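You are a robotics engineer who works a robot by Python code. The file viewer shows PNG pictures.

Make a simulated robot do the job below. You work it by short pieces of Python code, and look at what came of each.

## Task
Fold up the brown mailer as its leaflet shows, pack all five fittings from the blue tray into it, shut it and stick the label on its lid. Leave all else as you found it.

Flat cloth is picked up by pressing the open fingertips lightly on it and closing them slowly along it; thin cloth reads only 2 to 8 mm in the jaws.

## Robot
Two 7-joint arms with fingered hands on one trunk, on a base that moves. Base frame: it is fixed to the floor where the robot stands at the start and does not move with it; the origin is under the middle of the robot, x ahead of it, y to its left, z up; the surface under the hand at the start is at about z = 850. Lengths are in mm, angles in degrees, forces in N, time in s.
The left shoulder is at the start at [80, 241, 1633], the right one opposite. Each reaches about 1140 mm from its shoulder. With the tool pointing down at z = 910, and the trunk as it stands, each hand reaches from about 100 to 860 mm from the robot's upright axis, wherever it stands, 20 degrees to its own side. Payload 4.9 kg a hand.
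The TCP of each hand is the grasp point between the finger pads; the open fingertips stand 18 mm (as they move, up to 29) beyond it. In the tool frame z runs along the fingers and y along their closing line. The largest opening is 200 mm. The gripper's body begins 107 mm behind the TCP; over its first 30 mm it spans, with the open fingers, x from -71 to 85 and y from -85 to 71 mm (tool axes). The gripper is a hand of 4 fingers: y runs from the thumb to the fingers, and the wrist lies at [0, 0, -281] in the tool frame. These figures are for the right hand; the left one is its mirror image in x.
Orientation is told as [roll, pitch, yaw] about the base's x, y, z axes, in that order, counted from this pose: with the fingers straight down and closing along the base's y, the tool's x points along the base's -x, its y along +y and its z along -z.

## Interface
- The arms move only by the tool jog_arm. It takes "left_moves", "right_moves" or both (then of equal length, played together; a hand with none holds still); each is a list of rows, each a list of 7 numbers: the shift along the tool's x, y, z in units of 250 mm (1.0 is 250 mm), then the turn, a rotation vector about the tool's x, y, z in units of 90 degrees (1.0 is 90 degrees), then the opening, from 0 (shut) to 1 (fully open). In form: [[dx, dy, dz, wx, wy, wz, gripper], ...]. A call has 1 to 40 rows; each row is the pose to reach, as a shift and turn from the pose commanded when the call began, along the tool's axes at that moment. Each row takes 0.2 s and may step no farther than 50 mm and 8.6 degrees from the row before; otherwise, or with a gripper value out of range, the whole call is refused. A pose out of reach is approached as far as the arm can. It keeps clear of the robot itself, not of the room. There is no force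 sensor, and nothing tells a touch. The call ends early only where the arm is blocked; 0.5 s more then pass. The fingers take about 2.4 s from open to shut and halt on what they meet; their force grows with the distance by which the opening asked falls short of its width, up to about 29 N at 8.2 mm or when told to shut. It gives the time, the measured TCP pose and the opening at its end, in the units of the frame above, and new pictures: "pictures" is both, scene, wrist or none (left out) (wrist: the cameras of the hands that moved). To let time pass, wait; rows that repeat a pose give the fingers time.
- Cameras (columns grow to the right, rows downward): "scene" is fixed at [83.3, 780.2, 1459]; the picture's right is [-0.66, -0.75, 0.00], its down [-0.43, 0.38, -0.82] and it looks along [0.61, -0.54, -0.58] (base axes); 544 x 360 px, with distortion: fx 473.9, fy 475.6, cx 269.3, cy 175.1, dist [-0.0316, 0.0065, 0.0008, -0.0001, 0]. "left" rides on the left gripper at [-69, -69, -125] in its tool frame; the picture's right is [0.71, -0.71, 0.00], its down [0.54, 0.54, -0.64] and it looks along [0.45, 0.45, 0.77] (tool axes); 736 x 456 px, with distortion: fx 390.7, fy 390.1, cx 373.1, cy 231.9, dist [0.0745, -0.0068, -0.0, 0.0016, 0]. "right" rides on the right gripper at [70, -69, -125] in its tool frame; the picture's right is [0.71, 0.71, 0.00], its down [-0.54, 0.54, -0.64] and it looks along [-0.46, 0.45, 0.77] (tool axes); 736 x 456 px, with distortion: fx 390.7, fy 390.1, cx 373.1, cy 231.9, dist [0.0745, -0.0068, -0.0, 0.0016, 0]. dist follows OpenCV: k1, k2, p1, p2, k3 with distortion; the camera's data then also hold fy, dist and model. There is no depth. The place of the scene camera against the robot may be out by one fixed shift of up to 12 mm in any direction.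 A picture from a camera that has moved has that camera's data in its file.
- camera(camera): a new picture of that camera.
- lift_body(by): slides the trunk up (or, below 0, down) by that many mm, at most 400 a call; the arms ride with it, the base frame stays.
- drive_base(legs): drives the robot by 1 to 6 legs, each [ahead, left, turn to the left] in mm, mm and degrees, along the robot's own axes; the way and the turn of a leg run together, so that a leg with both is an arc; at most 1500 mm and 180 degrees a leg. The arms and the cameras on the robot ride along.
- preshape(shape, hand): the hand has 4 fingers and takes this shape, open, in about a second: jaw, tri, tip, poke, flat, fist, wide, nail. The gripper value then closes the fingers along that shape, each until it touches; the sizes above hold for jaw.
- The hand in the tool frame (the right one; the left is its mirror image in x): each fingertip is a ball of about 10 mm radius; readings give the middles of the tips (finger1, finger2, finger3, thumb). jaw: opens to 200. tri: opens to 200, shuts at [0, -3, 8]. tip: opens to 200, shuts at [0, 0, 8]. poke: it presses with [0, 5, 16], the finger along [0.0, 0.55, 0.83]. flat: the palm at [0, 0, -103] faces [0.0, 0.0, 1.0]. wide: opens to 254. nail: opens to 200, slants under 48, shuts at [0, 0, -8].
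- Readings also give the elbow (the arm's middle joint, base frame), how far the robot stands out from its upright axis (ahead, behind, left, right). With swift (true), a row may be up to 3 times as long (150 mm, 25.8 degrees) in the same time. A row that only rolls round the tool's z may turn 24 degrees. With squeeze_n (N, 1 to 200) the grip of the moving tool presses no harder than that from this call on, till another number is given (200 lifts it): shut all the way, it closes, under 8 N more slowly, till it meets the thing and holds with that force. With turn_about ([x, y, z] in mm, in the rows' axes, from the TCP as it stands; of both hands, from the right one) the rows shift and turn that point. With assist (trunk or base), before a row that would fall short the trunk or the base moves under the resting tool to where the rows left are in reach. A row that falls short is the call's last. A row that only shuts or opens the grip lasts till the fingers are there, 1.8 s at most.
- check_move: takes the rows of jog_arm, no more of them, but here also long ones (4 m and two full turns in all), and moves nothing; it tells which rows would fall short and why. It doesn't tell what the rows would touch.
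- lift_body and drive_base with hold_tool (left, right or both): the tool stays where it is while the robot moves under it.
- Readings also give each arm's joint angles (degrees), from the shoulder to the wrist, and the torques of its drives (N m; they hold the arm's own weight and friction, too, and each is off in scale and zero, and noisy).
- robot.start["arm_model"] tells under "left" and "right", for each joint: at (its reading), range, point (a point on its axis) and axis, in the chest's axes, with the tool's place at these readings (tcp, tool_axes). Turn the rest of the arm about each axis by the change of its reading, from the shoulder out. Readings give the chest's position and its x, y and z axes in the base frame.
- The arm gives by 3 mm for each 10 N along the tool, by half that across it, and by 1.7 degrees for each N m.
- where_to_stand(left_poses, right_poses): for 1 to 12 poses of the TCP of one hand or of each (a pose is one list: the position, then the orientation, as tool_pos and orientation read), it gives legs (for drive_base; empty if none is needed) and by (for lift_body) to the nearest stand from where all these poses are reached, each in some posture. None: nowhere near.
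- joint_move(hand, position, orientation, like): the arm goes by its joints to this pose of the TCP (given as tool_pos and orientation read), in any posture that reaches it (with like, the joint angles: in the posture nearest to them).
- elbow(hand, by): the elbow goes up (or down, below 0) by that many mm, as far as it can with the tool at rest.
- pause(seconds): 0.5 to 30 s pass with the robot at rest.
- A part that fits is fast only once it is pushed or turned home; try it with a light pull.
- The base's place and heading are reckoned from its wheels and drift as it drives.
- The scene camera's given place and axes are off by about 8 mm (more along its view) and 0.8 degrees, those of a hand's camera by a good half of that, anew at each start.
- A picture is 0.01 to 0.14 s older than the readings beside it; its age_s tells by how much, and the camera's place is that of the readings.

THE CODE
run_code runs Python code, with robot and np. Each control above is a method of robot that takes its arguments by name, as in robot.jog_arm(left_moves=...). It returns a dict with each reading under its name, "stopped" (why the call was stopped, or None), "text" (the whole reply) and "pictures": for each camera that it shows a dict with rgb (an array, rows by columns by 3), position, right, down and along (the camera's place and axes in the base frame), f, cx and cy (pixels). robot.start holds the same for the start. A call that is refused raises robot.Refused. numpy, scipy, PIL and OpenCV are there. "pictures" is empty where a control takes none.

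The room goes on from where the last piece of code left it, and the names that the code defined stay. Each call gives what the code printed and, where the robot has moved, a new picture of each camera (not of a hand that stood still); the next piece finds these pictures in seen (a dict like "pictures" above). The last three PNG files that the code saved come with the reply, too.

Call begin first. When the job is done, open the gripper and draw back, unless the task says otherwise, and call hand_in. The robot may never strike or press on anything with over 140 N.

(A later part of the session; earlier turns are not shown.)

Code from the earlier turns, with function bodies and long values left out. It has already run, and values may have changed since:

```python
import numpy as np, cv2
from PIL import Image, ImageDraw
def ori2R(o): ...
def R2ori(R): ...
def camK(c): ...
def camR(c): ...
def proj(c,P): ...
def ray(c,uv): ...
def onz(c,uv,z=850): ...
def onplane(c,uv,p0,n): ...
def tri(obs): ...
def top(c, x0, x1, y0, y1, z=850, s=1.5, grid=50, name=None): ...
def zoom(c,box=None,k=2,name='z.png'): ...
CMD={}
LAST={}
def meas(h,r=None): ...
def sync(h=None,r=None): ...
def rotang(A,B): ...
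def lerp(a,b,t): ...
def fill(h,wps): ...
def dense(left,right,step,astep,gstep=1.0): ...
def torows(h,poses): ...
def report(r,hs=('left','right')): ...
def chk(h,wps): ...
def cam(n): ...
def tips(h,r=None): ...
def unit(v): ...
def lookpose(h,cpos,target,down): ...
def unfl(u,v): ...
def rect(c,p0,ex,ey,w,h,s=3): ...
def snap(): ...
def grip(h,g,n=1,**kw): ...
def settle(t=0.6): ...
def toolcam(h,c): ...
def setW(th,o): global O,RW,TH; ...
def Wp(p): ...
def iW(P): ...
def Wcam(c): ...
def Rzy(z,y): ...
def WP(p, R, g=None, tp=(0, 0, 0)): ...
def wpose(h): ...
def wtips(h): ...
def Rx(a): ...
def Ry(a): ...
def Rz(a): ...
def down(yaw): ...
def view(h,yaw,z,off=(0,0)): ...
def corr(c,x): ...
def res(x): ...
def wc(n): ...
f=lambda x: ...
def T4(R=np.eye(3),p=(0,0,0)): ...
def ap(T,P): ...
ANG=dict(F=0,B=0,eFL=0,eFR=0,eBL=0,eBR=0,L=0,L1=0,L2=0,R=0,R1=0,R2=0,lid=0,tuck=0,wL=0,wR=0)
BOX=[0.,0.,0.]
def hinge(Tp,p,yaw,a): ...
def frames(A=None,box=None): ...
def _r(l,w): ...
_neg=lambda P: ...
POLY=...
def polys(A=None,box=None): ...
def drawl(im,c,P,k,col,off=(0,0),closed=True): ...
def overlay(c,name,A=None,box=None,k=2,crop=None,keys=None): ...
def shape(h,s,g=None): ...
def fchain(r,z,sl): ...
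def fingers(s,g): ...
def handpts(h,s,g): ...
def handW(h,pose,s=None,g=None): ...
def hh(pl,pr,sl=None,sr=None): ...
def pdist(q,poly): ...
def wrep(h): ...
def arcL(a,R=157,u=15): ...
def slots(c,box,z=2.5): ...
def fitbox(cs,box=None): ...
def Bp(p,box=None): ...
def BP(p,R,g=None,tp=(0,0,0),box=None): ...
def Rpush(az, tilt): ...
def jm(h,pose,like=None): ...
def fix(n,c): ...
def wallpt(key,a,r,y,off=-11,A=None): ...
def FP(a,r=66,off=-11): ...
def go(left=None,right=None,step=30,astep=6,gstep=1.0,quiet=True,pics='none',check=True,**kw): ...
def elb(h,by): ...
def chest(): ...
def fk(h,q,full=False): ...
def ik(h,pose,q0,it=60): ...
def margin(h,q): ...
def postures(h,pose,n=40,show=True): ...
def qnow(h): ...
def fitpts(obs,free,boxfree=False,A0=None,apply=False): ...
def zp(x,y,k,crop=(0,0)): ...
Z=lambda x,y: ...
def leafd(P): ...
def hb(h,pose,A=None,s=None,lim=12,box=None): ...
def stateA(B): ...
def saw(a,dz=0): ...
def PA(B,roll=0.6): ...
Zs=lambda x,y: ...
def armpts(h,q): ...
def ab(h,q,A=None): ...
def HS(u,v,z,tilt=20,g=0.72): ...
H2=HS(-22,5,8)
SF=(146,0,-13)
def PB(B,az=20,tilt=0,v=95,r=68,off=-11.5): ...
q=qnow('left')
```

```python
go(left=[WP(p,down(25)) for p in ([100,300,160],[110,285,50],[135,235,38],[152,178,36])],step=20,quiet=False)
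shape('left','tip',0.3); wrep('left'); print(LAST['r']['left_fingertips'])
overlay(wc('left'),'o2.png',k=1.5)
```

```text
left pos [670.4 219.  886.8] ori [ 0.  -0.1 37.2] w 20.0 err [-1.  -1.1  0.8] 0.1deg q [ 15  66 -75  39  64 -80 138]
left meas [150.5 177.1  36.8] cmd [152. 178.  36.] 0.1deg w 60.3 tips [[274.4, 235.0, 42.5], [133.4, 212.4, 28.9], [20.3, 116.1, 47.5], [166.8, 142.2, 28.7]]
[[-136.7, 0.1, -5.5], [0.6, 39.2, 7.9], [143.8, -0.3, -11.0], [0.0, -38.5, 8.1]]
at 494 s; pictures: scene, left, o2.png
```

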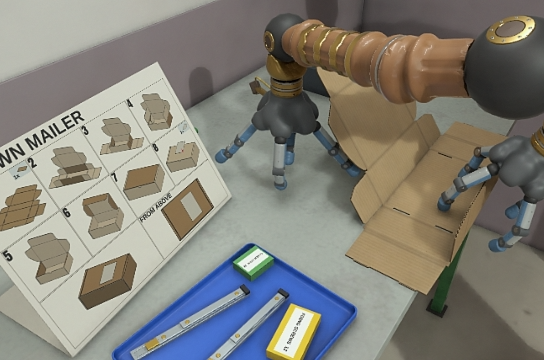

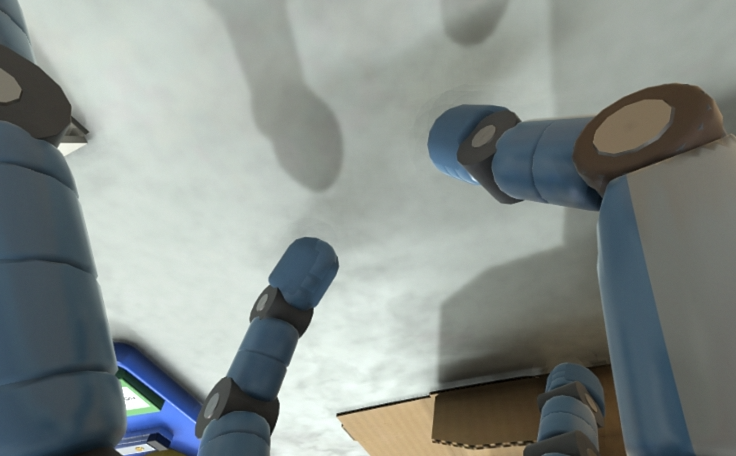

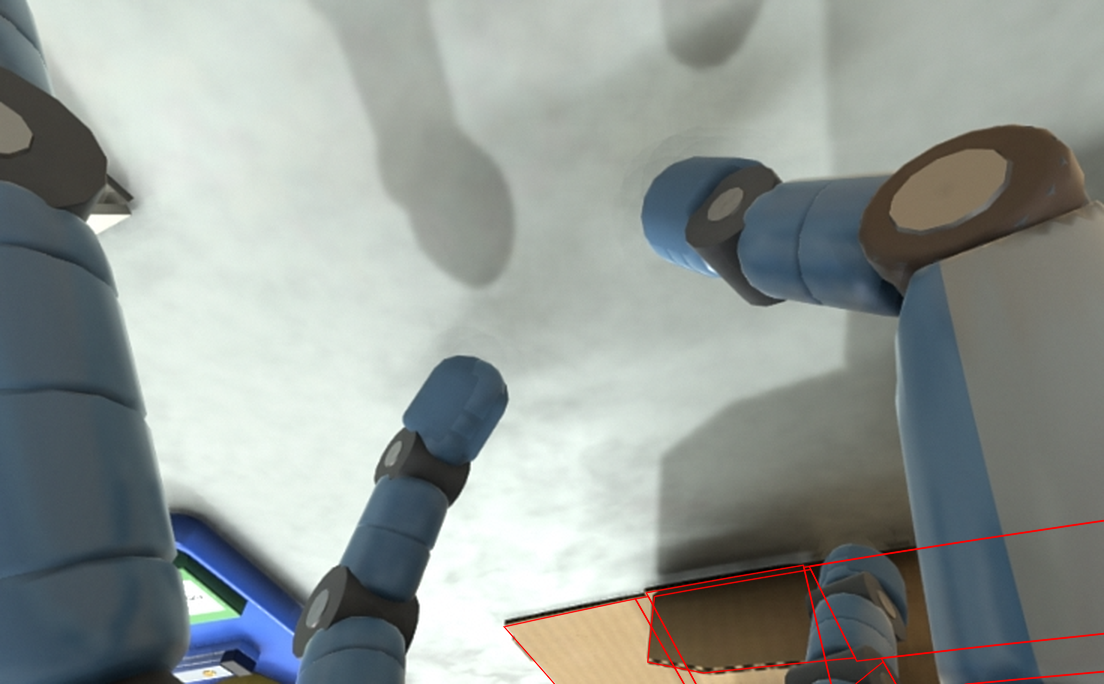

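```python
SF=(144,0,-11)
go(left=[PB(B,25,0) for B in (52,60,70,80,90,100)],step=10); settle(.5); wrep('left'); print(LAST['r']['left_fingertips'],qnow('left'),ab('left',qnow('left'),dict(B=100,lid=0)))
overlay(wc('scene'),'o.png',dict(B=100,lid=2),k=3,crop=(220,0,544,330))
```

```text
left meas [ 76.9 157.5  60.7] cmd [ 76.4 156.6  59.5] 0.2deg w 60.3 tips [[208.5, 219.8, 74.1], [59.7, 192.7, 52.7], [-58.6, 93.8, 77.4], [93.3, 122.6, 52.7]]
[[-145.7, 0.4, -13.1], [0.6, 39.2, 7.9], [149.7, 0.0, -17.0], [0.0, -38.5, 8.1]] [ 27.1  62.8 -80.3  67.2  61.1 -87.5 153.6] ('tuck', 93)
at 497 s; pictures: scene, left, o.png
```

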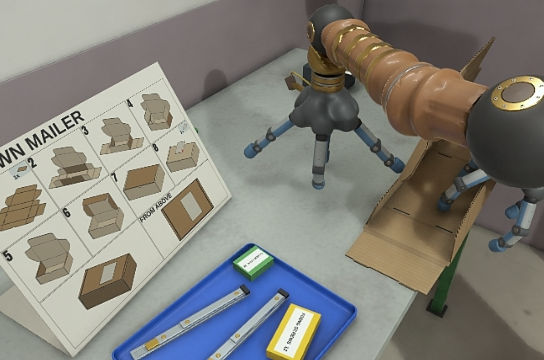

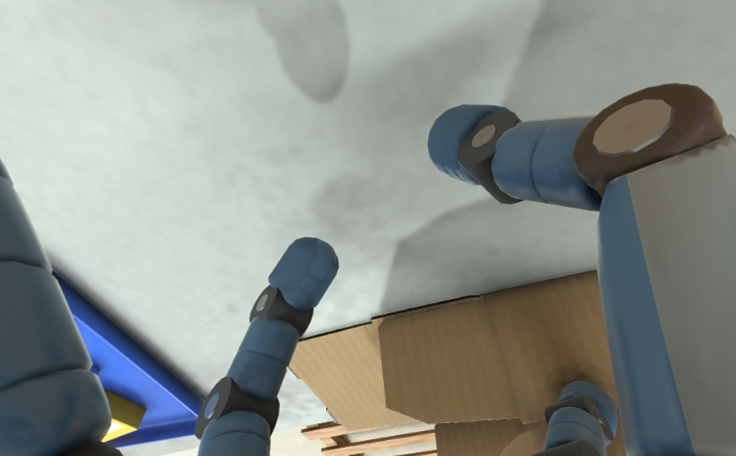

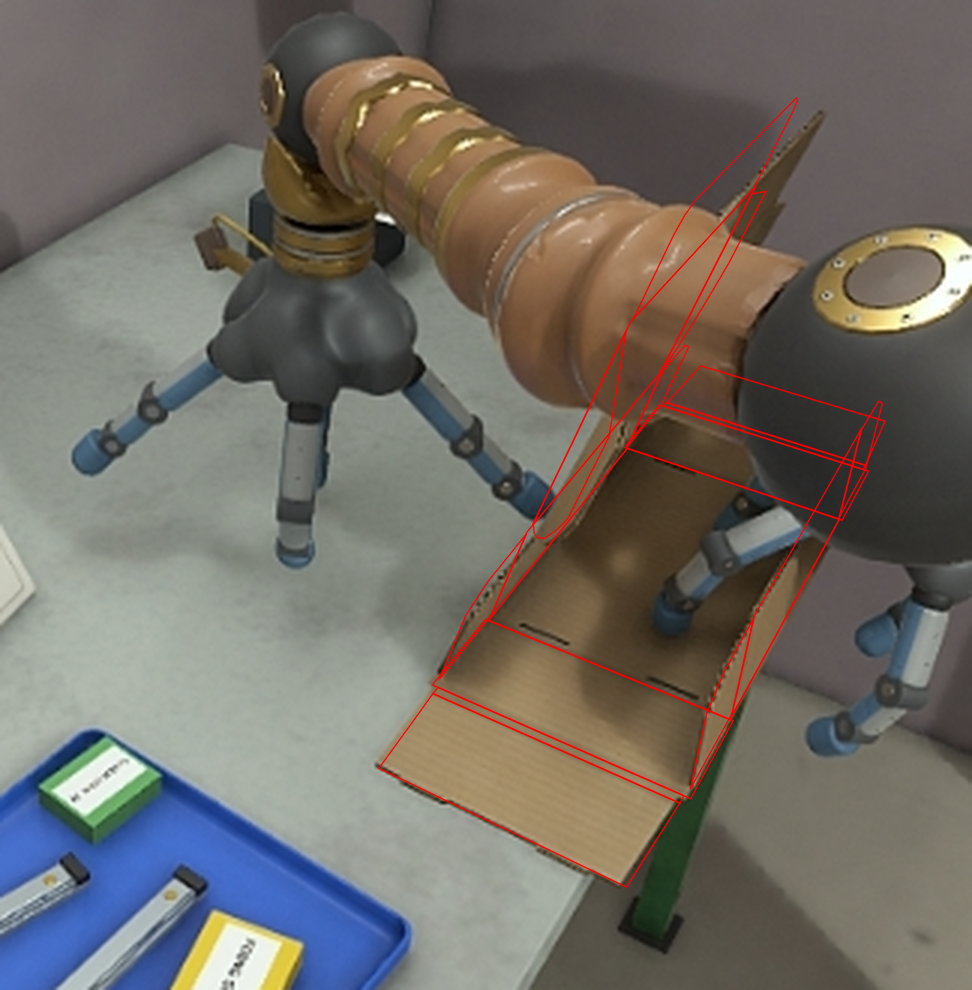

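```python
SF=(150,0,-17.5)
go(left=[PB(B,az,0,r=66) for B,az in ((104,24),(112,22),(120,20),(127,18),(133,18))],step=8); settle(.5); wrep('left'); print(LAST['r']['left_fingertips'],qnow('left'))
cl=wc('left'); a=overlay(cl,'o2.png',dict(B=133,lid=-5),k=1.5); overlay(wc('scene'),'o3.png',dict(B=133,lid=-5),k=2.5,crop=(220,0,544,330))
go(left=[PB(B,18,0,r=66) for B in (125,115,105,95,85,75)],step=12); settle(.8)
overlay(wc('left'),'o.png',dict(B=90,lid=0),k=2)
```

```text
left meas [ 52.6 141.5  42.3] cmd [ 52.4 142.2  40.1] 0.8deg w 60.3 tips [[190.6, 188.6, 54.4], [39.4, 178.5, 34.4], [-89.8, 91.8, 62.3], [64.9, 105.1, 34.2]]
[[-145.7, 0.4, -13.1], [0.6, 39.2, 7.9], [151.0, -1.5, -18.9], [0.0, -38.5, 8.1]] [ 28.   60.6 -81.8  70.7  59.9 -87.5 149.9]
!! err left [-2.05 -0.26  4.03] 1.6
at 503 s; pictures: scene, left, o2.png, o3.png, o.png
```

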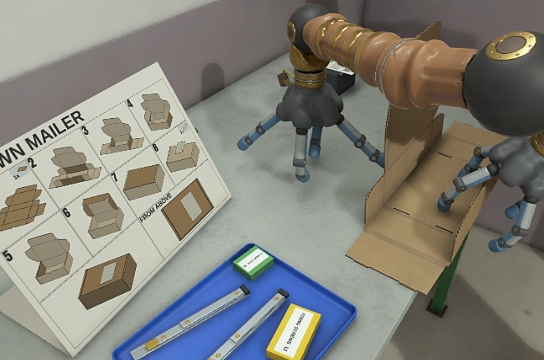

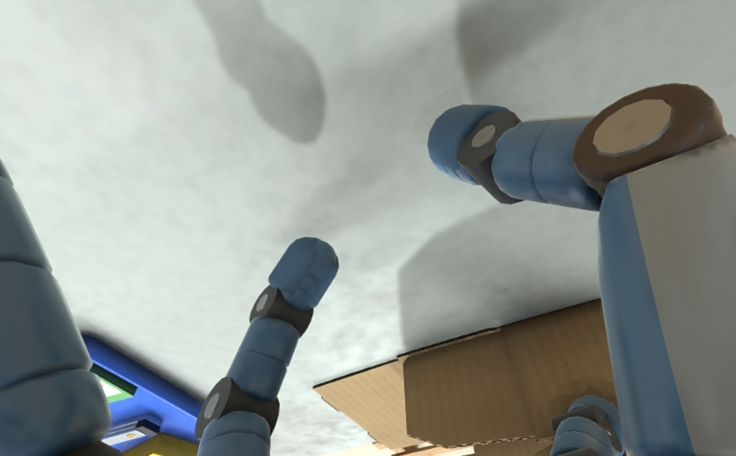

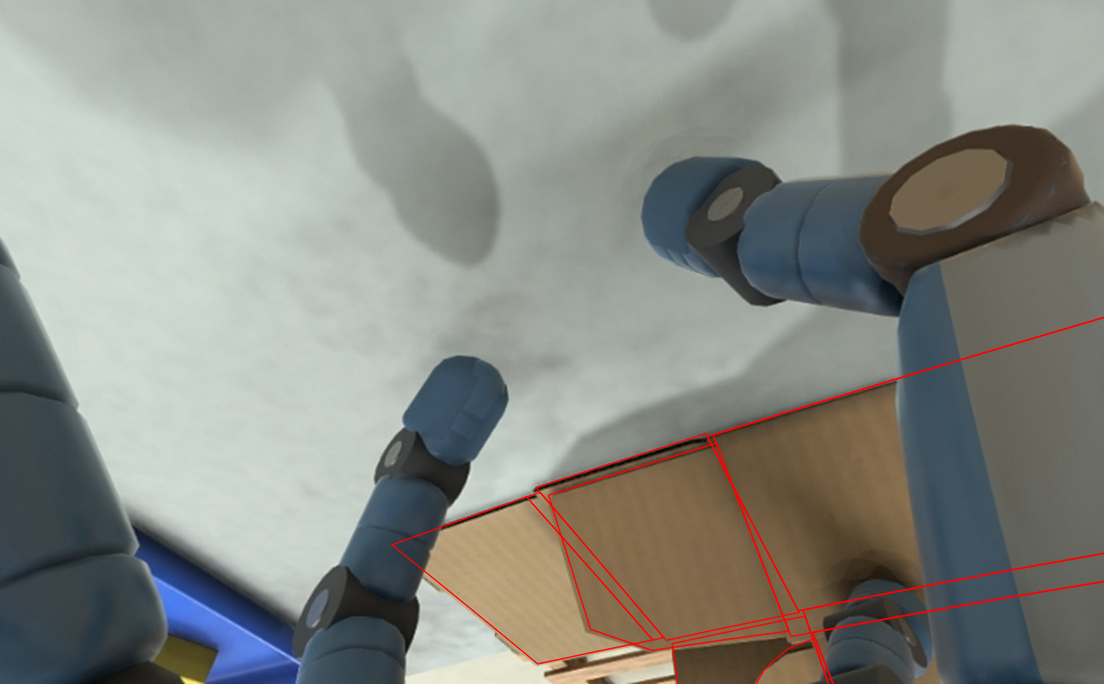

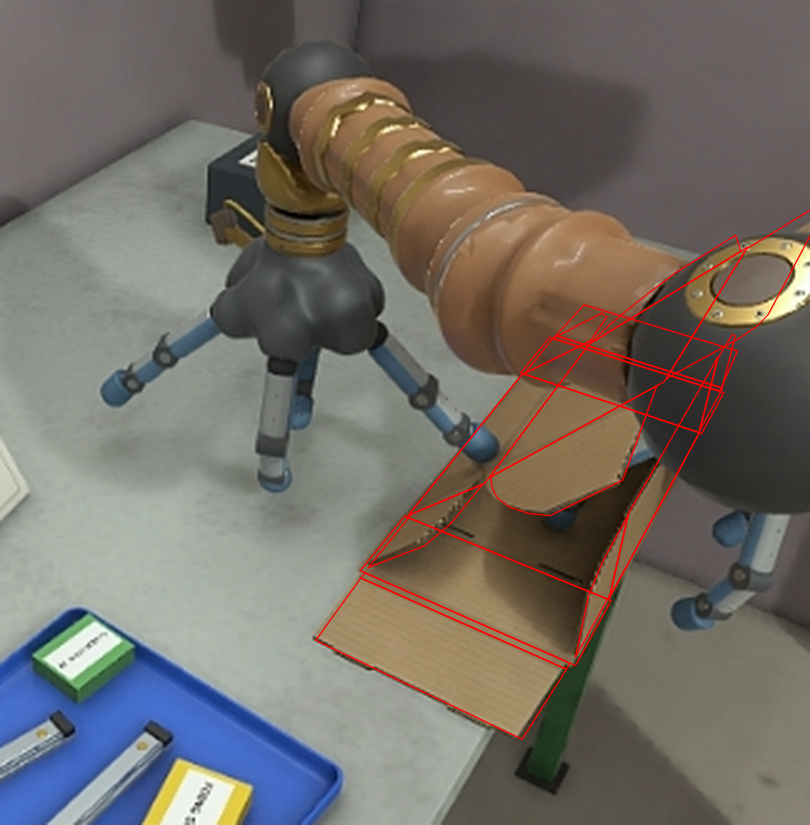

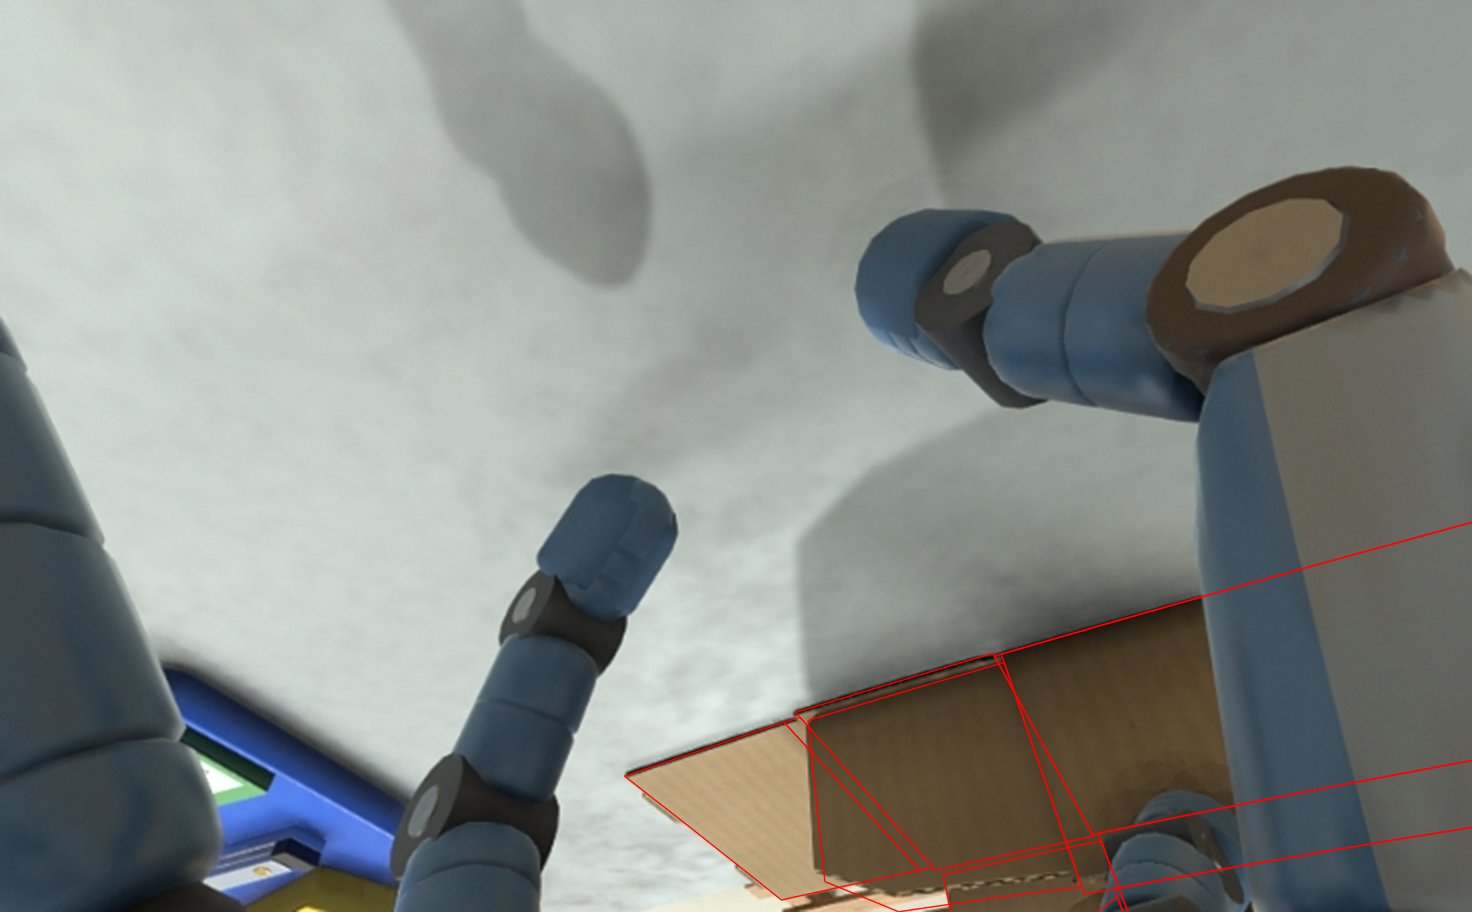

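```python
wrep('left'); print(LAST['r']['left_fingertips'])
go(left=[PB(65,18,0,r=66)],step=12); settle(.8); wrep('left')
cl=wc('left'); cs=wc('scene')
overlay(cs,'o.png',dict(B=85,lid=0),k=3,crop=(220,0,544,330))
overlay(cl,'o2.png',dict(B=85,lid=0),k=2)
```

```text
left meas [113.7 140.2  51.2] cmd [117.2 142.   44.8] 2.1deg w 60.3 tips [[252.8, 184.7, 59.0], [101.0, 177.3, 43.3], [-32.4, 94.1, 79.7], [125.0, 103.4, 43.1]]
[[-145.7, 0.4, -13.1], [0.6, 39.2, 7.9], [154.1, 0.2, -22.9], [0.0, -38.5, 8.1]]
!! err left [-1.65  0.16  5.94] 3.2
left meas [125.3 142.1  45.3] cmd [127.3 141.9  39. ] 3.2deg w 60.3 tips [[264.4, 187.4, 50.2], [112.3, 179.0, 37.4], [-18.0, 95.3, 74.9], [136.7, 105.3, 37.2]]
at 504 s; pictures: scene, left, o.png, o2.png
```

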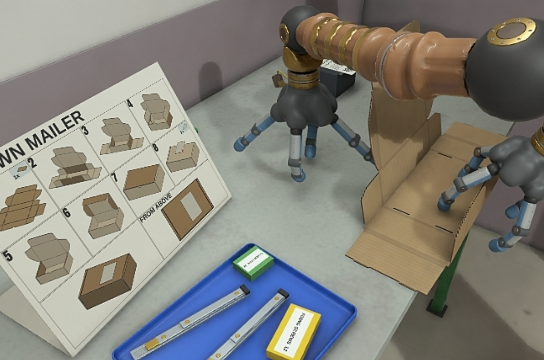

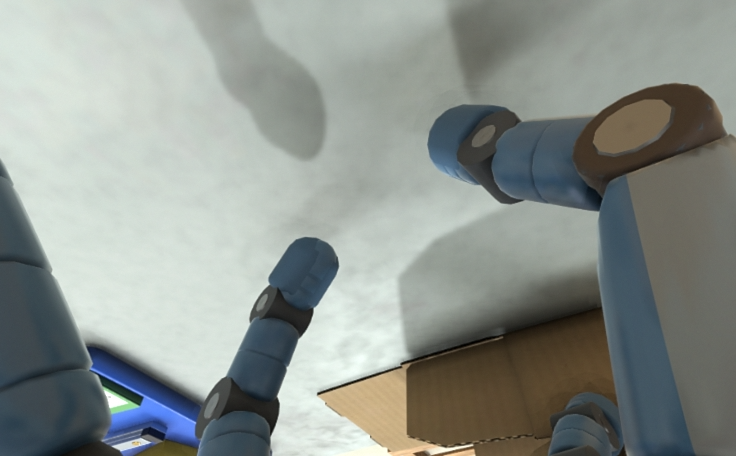

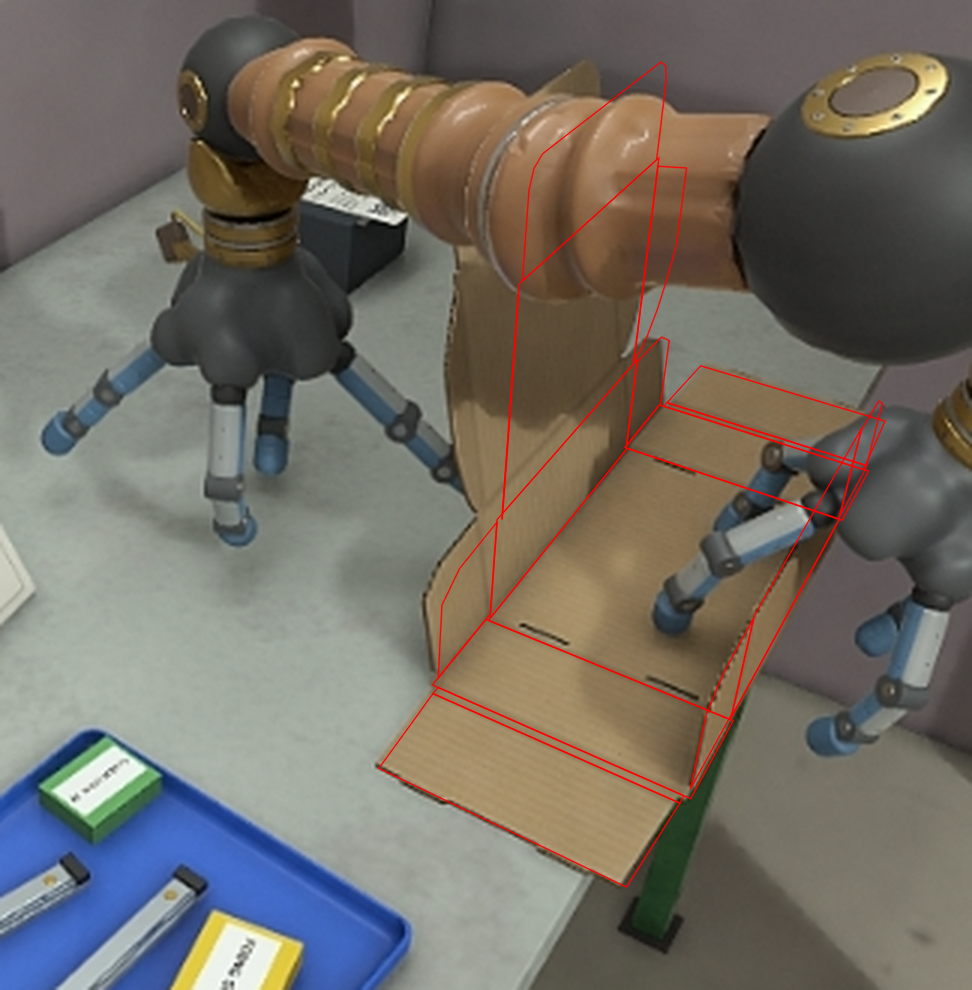

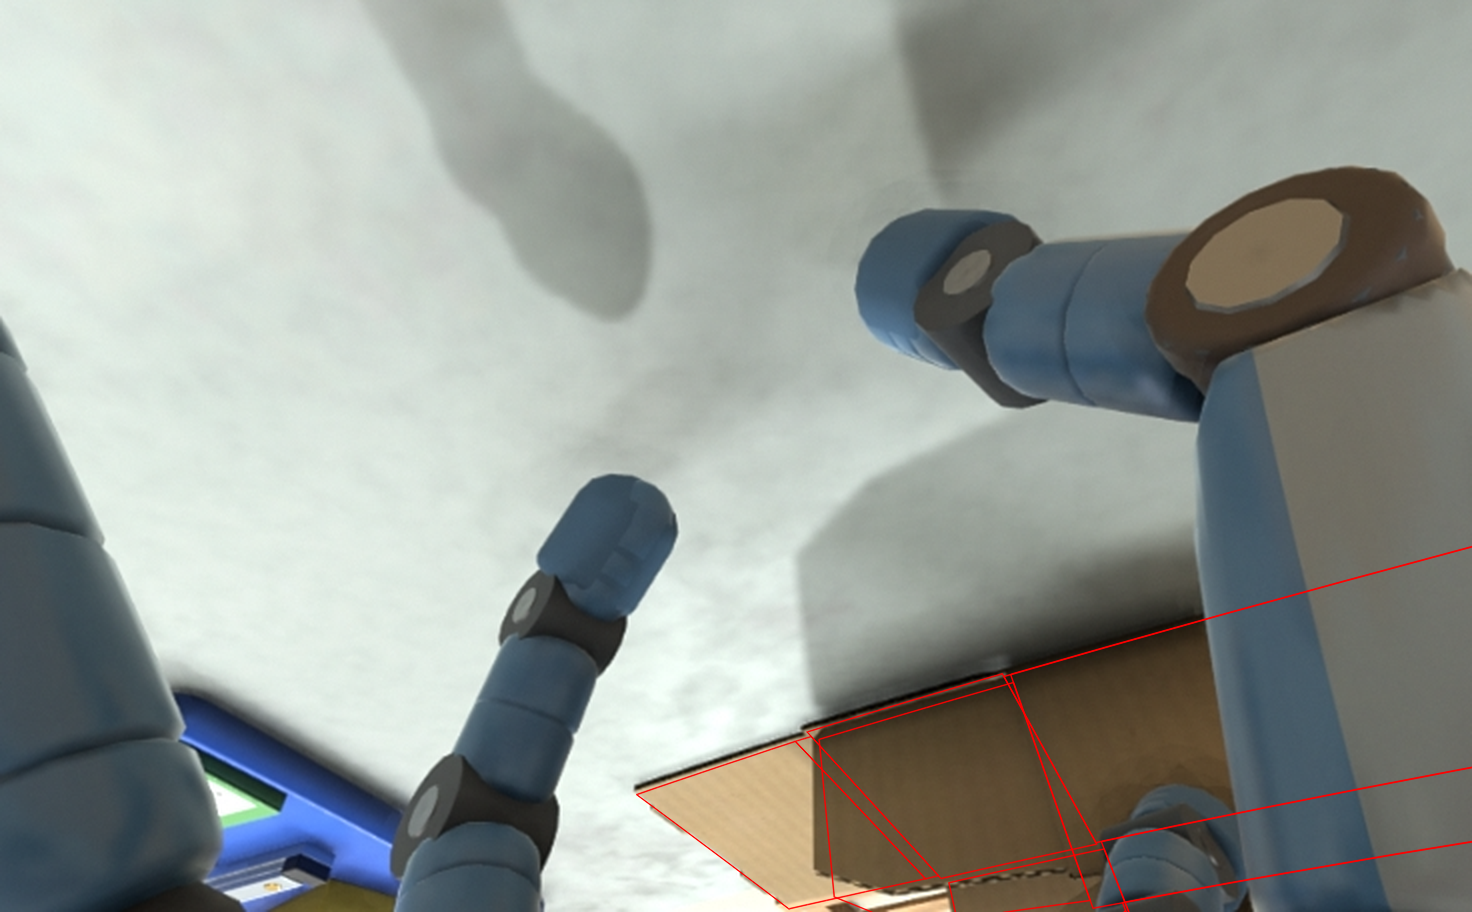

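```python
p,R=wpose('left')
go(left=[WP(p+[-2,0,22],R)],step=5); settle(.5); wrep('left'); print(LAST['r']['left_fingertips'])
go(left=[WP(p+[10,0,26],R)],step=5); settle(.8); wrep('left'); print(LAST['r']['left_fingertips'])
cl=wc('left'); cs=wc('scene')
overlay(cs,'o.png',dict(B=85,lid=0),k=3,crop=(220,0,544,330))
```

```text
left meas [123.7 142.6  62. ] cmd [125.3 141.9  61. ] 0.1deg w 60.3 tips [[262.1, 188.2, 75.1], [111.0, 179.7, 54.2], [-12.6, 98.3, 72.6], [135.7, 106.0, 53.8]]
[[-145.7, 0.4, -13.1], [0.6, 39.2, 7.9], [143.4, 0.2, -10.6], [0.0, -38.5, 8.1]]
left meas [136.3 141.   66.8] cmd [137.3 141.9  65. ] 0.1deg w 60.3 tips [[274.6, 186.6, 79.9], [123.5, 178.1, 59.0], [-0.1, 96.7, 77.4], [148.2, 104.4, 58.6]]
[[-145.7, 0.4, -13.1], [0.6, 39.2, 7.9], [143.4, 0.2, -10.6], [0.0, -38.5, 8.1]]
at 508 s; pictures: scene, left, o.png
```

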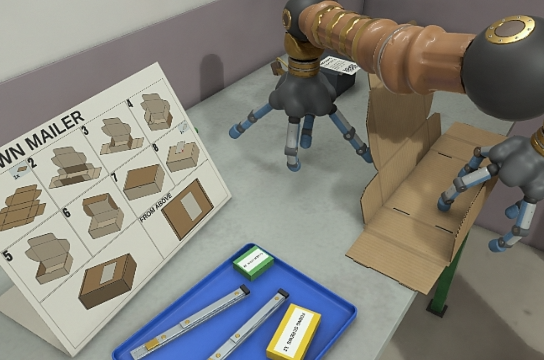

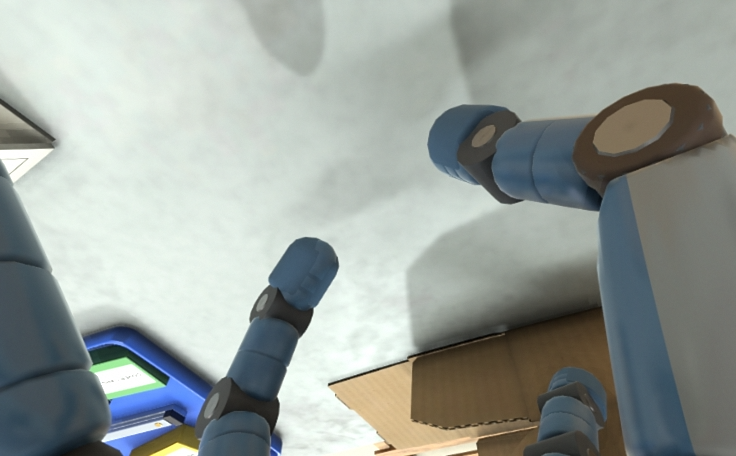

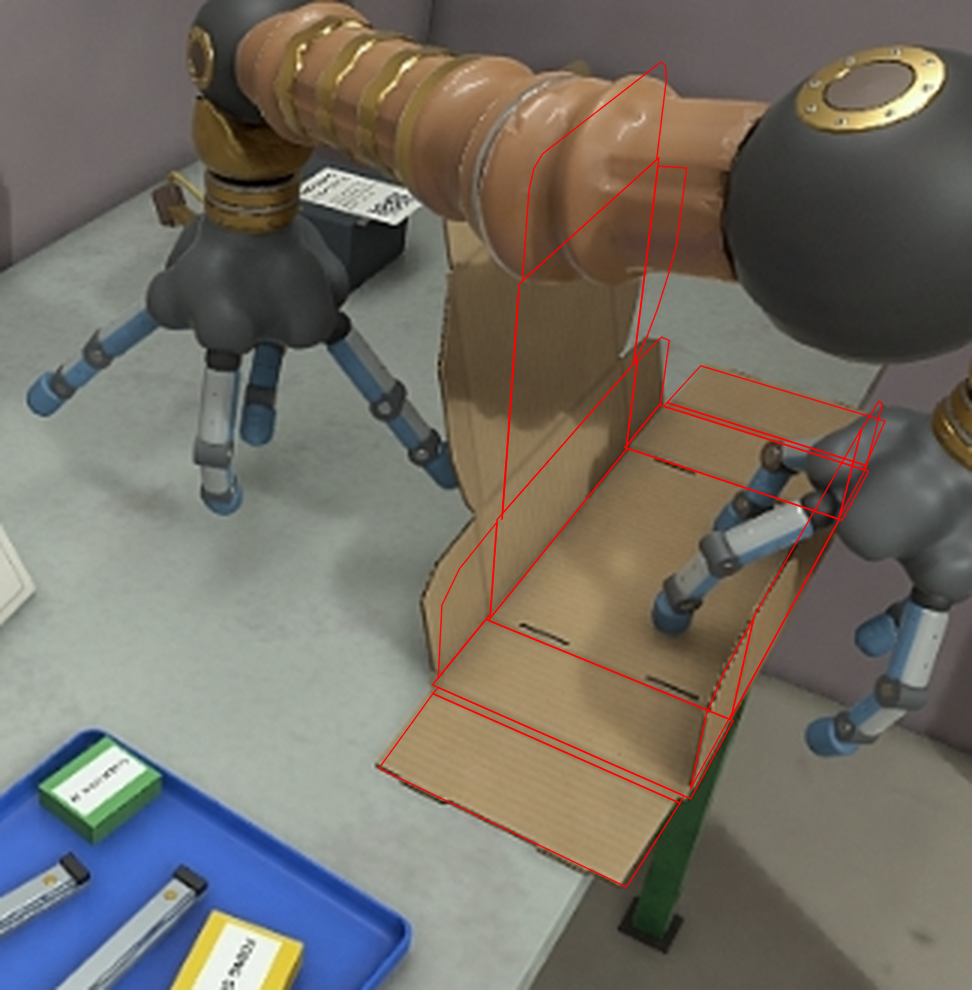

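```python
def Bang():
    t=wtips('left')[2]-Bp([81,0,1.5]); r=np.hypot(t[0],t[2]); return round(np.degrees(np.arctan2(t[2],t[0])+np.arcsin(11.3/r)),1),round(r,1)
SF=(146,0,-13)
go(left=[PB(B,20,0,r=56) for B in (60,72,85)],step=10)
SF=(150,0,-17.5)
go(left=[PB(B,18,0,r=56) for B in (100,112,122,130)],step=8); settle(.5); print(Bang(),LAST['r']['left_fingertips'][2])
go(left=[PB(B,18,0,r=56) for B in (135,139)],step=8); settle(2); print(Bang(),LAST['r']['left_fingertips'][2]); wrep('left'); wrep('right')
overlay(wc('scene'),'o3.png',dict(B=Bang()[0],lid=-10),k=2.5,crop=(220,0,544,330))
for B,r_ in ((125,57),(110,59),(95,61),(80,63),(65,66)):
    go(left=[PB(B,18,0,r=r_)],step=10); print(Bang(),LAST['r']['left_fingertips'][2])
settle(1)
overlay(wc('scene'),'o.png',dict(B=90,lid=0),k=3,crop=(220,0,544,330))
```

```text
(np.float64(126.0), np.float64(53.5)) [145.3, 0.8, -13.5]
(np.float64(135.2), np.float64(63.5)) [152.9, -0.1, -20.8]
left meas [ 54.6 141.8  30.6] cmd [ 54.3 142.2  29.4] 0.8deg w 60.3 tips [[193.1, 187.7, 41.7], [41.7, 178.9, 22.8], [-90.3, 94.0, 53.5], [66.5, 105.2, 22.4]]
right meas [-215.8   10.7   -1.1] cmd [-214.2   11.3   -5.3] 2.0deg w 144.1 tips [[-266.4, -46.7, -30.6], [-266.1, 69.5, -29.2], [-158.9, 67.9, 14.1], [-159.3, -47.9, 12.6]]
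(np.float64(121.7), np.float64(67.4)) [153.9, 0.2, -21.8]
(np.float64(107.8), np.float64(61.6)) [149.0, 0.5, -16.3]
(np.float64(87.6), np.float64(60.1)) [143.6, -0.1, -10.7]
(np.float64(72.3), np.float64(64.1)) [143.6, -0.1, -10.7]
(np.float64(56.6), np.float64(69.1)) [143.6, -0.1, -10.7]
at 521 s; pictures: scene, left, o3.png, o.png
```

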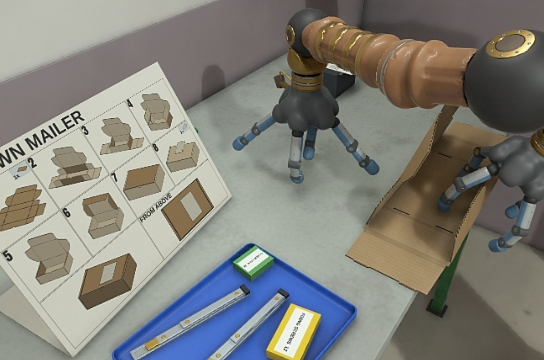

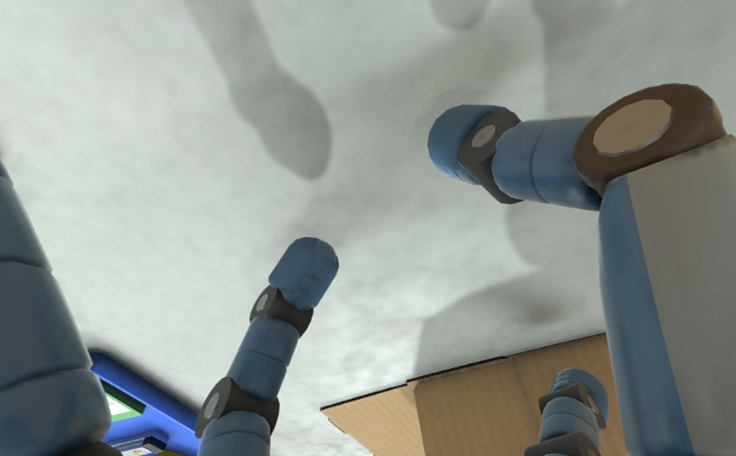

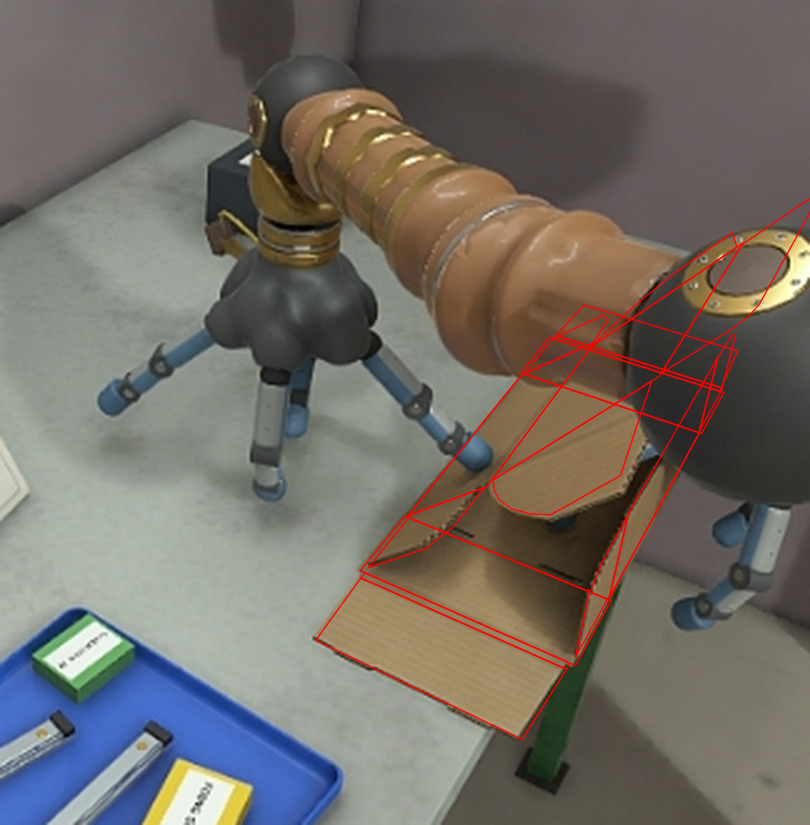

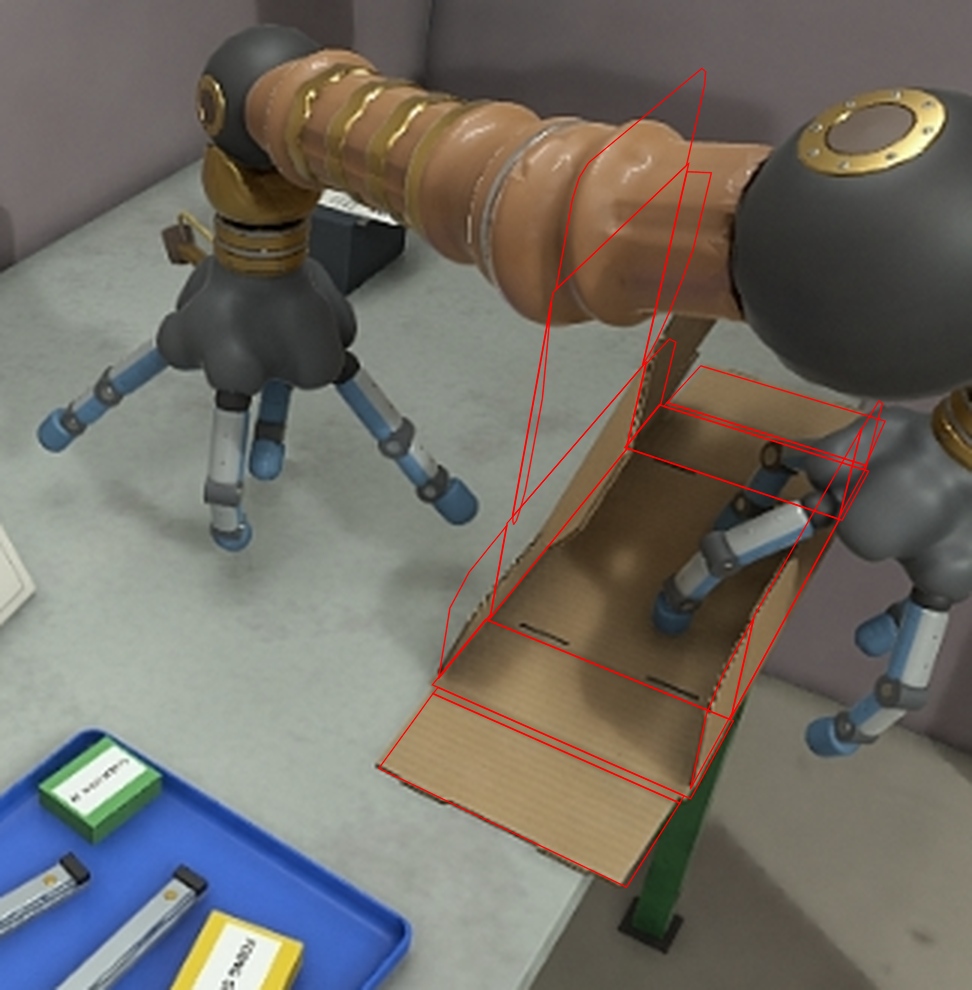

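```python
p,R=wpose('left'); go(left=[WP(p+[0,30,20],R)])
shape('left','jaw',0.1)
go(left=[WP([100,290,160],down(18)),WP([-60,400,200],down(0)),WP([-100,400,200],down(-110)),WP([-130,380,170],down(-225))],quiet=False)
shape('left','wide'); print(LAST['r']['left_fingertips'])
cl=wc('left'); cs=wc('scene')
overlay(cs,'o.png',dict(B=105,lid=0),k=3,crop=(220,0,544,330))
overlay(cl,'o2.png',dict(B=105,lid=0),k=2)
```

```text
left pos [ 353.1  358.8 1022.4] ori [ -0.1   0.1 147.2] w 19.3 err [0.1 0.9 2.4] 0.1deg q [  69   83 -101  112   79  -83  -90]
[[-138.3, 0.0, -8.8], [-0.4, 138.1, -8.6], [138.8, 0.8, -9.3], [0.0, -137.8, -12.0]]
at 541 s; pictures: scene, left, o.png, o2.png
```

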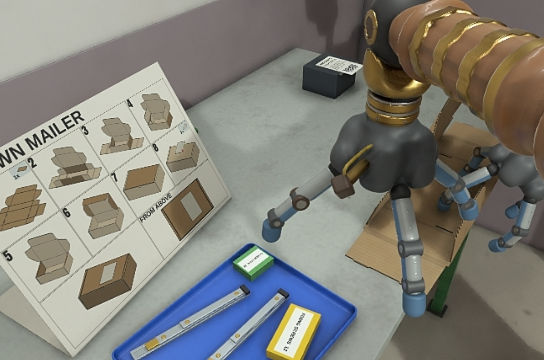

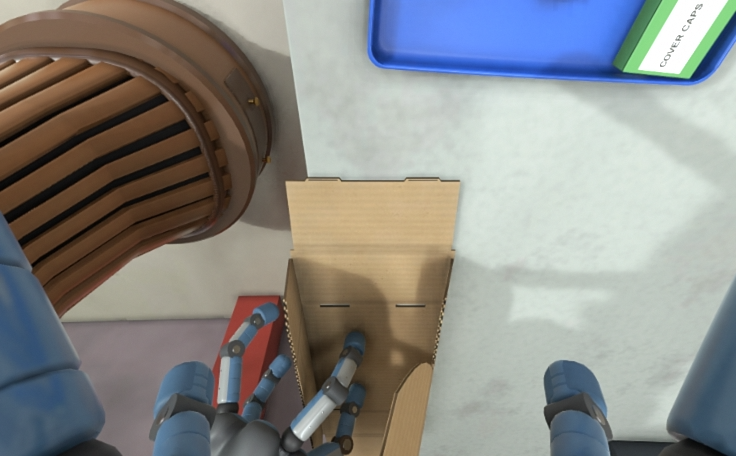

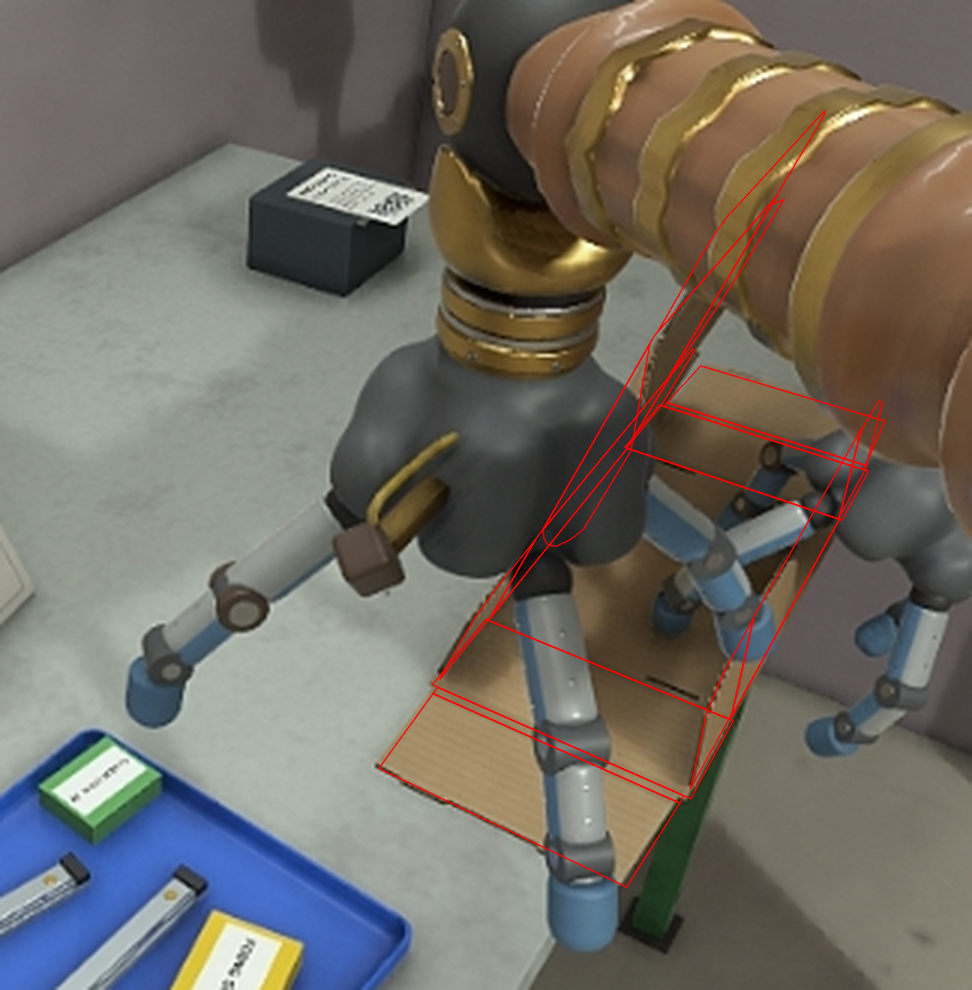

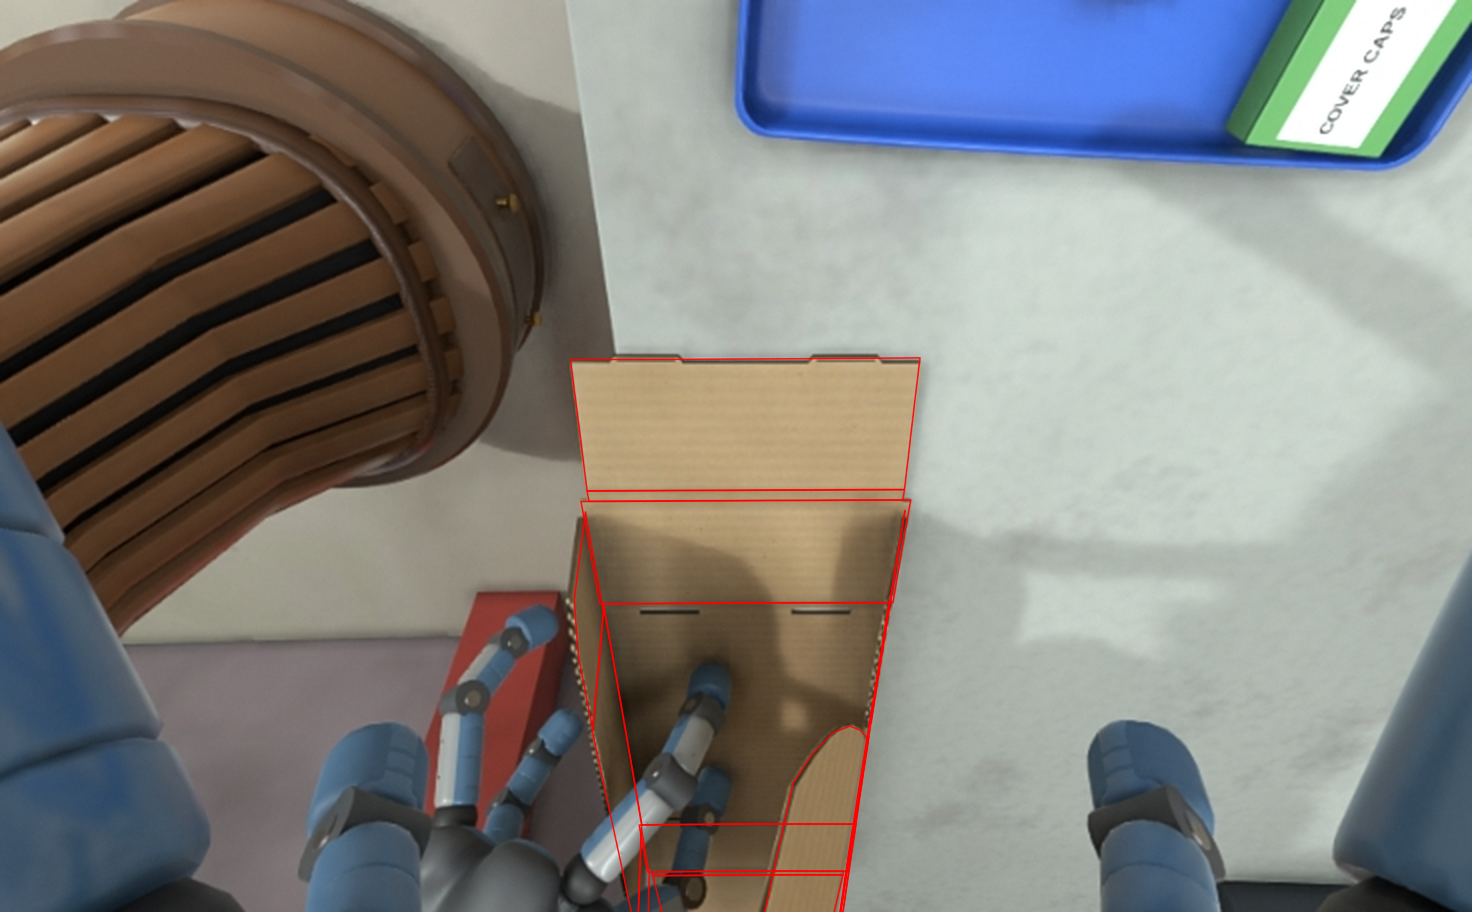

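```python
ANG.update(B=105,lid=0,F=92,wL=22)
RL=down(-225)
def ftp(R,r,su,sv,z=8): return R.T@np.array([su*r*0.7071,sv*r*0.7071,0])+[0,0,z]
TW=ftp(RL,138,1,-1,-9)
def PW(B):
    p=ap(frames(dict(B=B))['wL'],[25,-95,11.5]); return WP(p,RL,None,TW)
for B in (115,105,85): print(iW(PW(B)[0]).round(),hb('left',PW(B),dict(B=min(B,105))),hh(PW(B),CMD['right']))
p=iW(PW(117)[0])
go(left=[WP(p+[0,90,0],RL),PW(117)],step=20)
go(left=[PW(B) for B in (108,100,94,88,85)],step=6); settle(.6)
a=overlay(wc('left'),None,dict(B=85),k=1.3)
go(left=[PW(B) for B in (92,100,110)],step=10); settle(.6)
b=overlay(wc('left'),None,dict(B=90),k=1.3)
Image.fromarray(np.hstack([a,b])).save('o2.png')
overlay(wc('scene'),'o.png',dict(B=90,lid=0),k=3,crop=(220,0,544,330))
```

```text
[-243.  235.  142.] [] (76, 'f2.2', 'body')
[-215.  235.  155.] ['wL:f3.1 -3'] (66, 'f2.2', 'body')
[-156.  235.  168.] ['wL:f3.2 1'] (61, 'f2.2', 'body')
at 553 s; pictures: scene, left, o2.png, o.png
```

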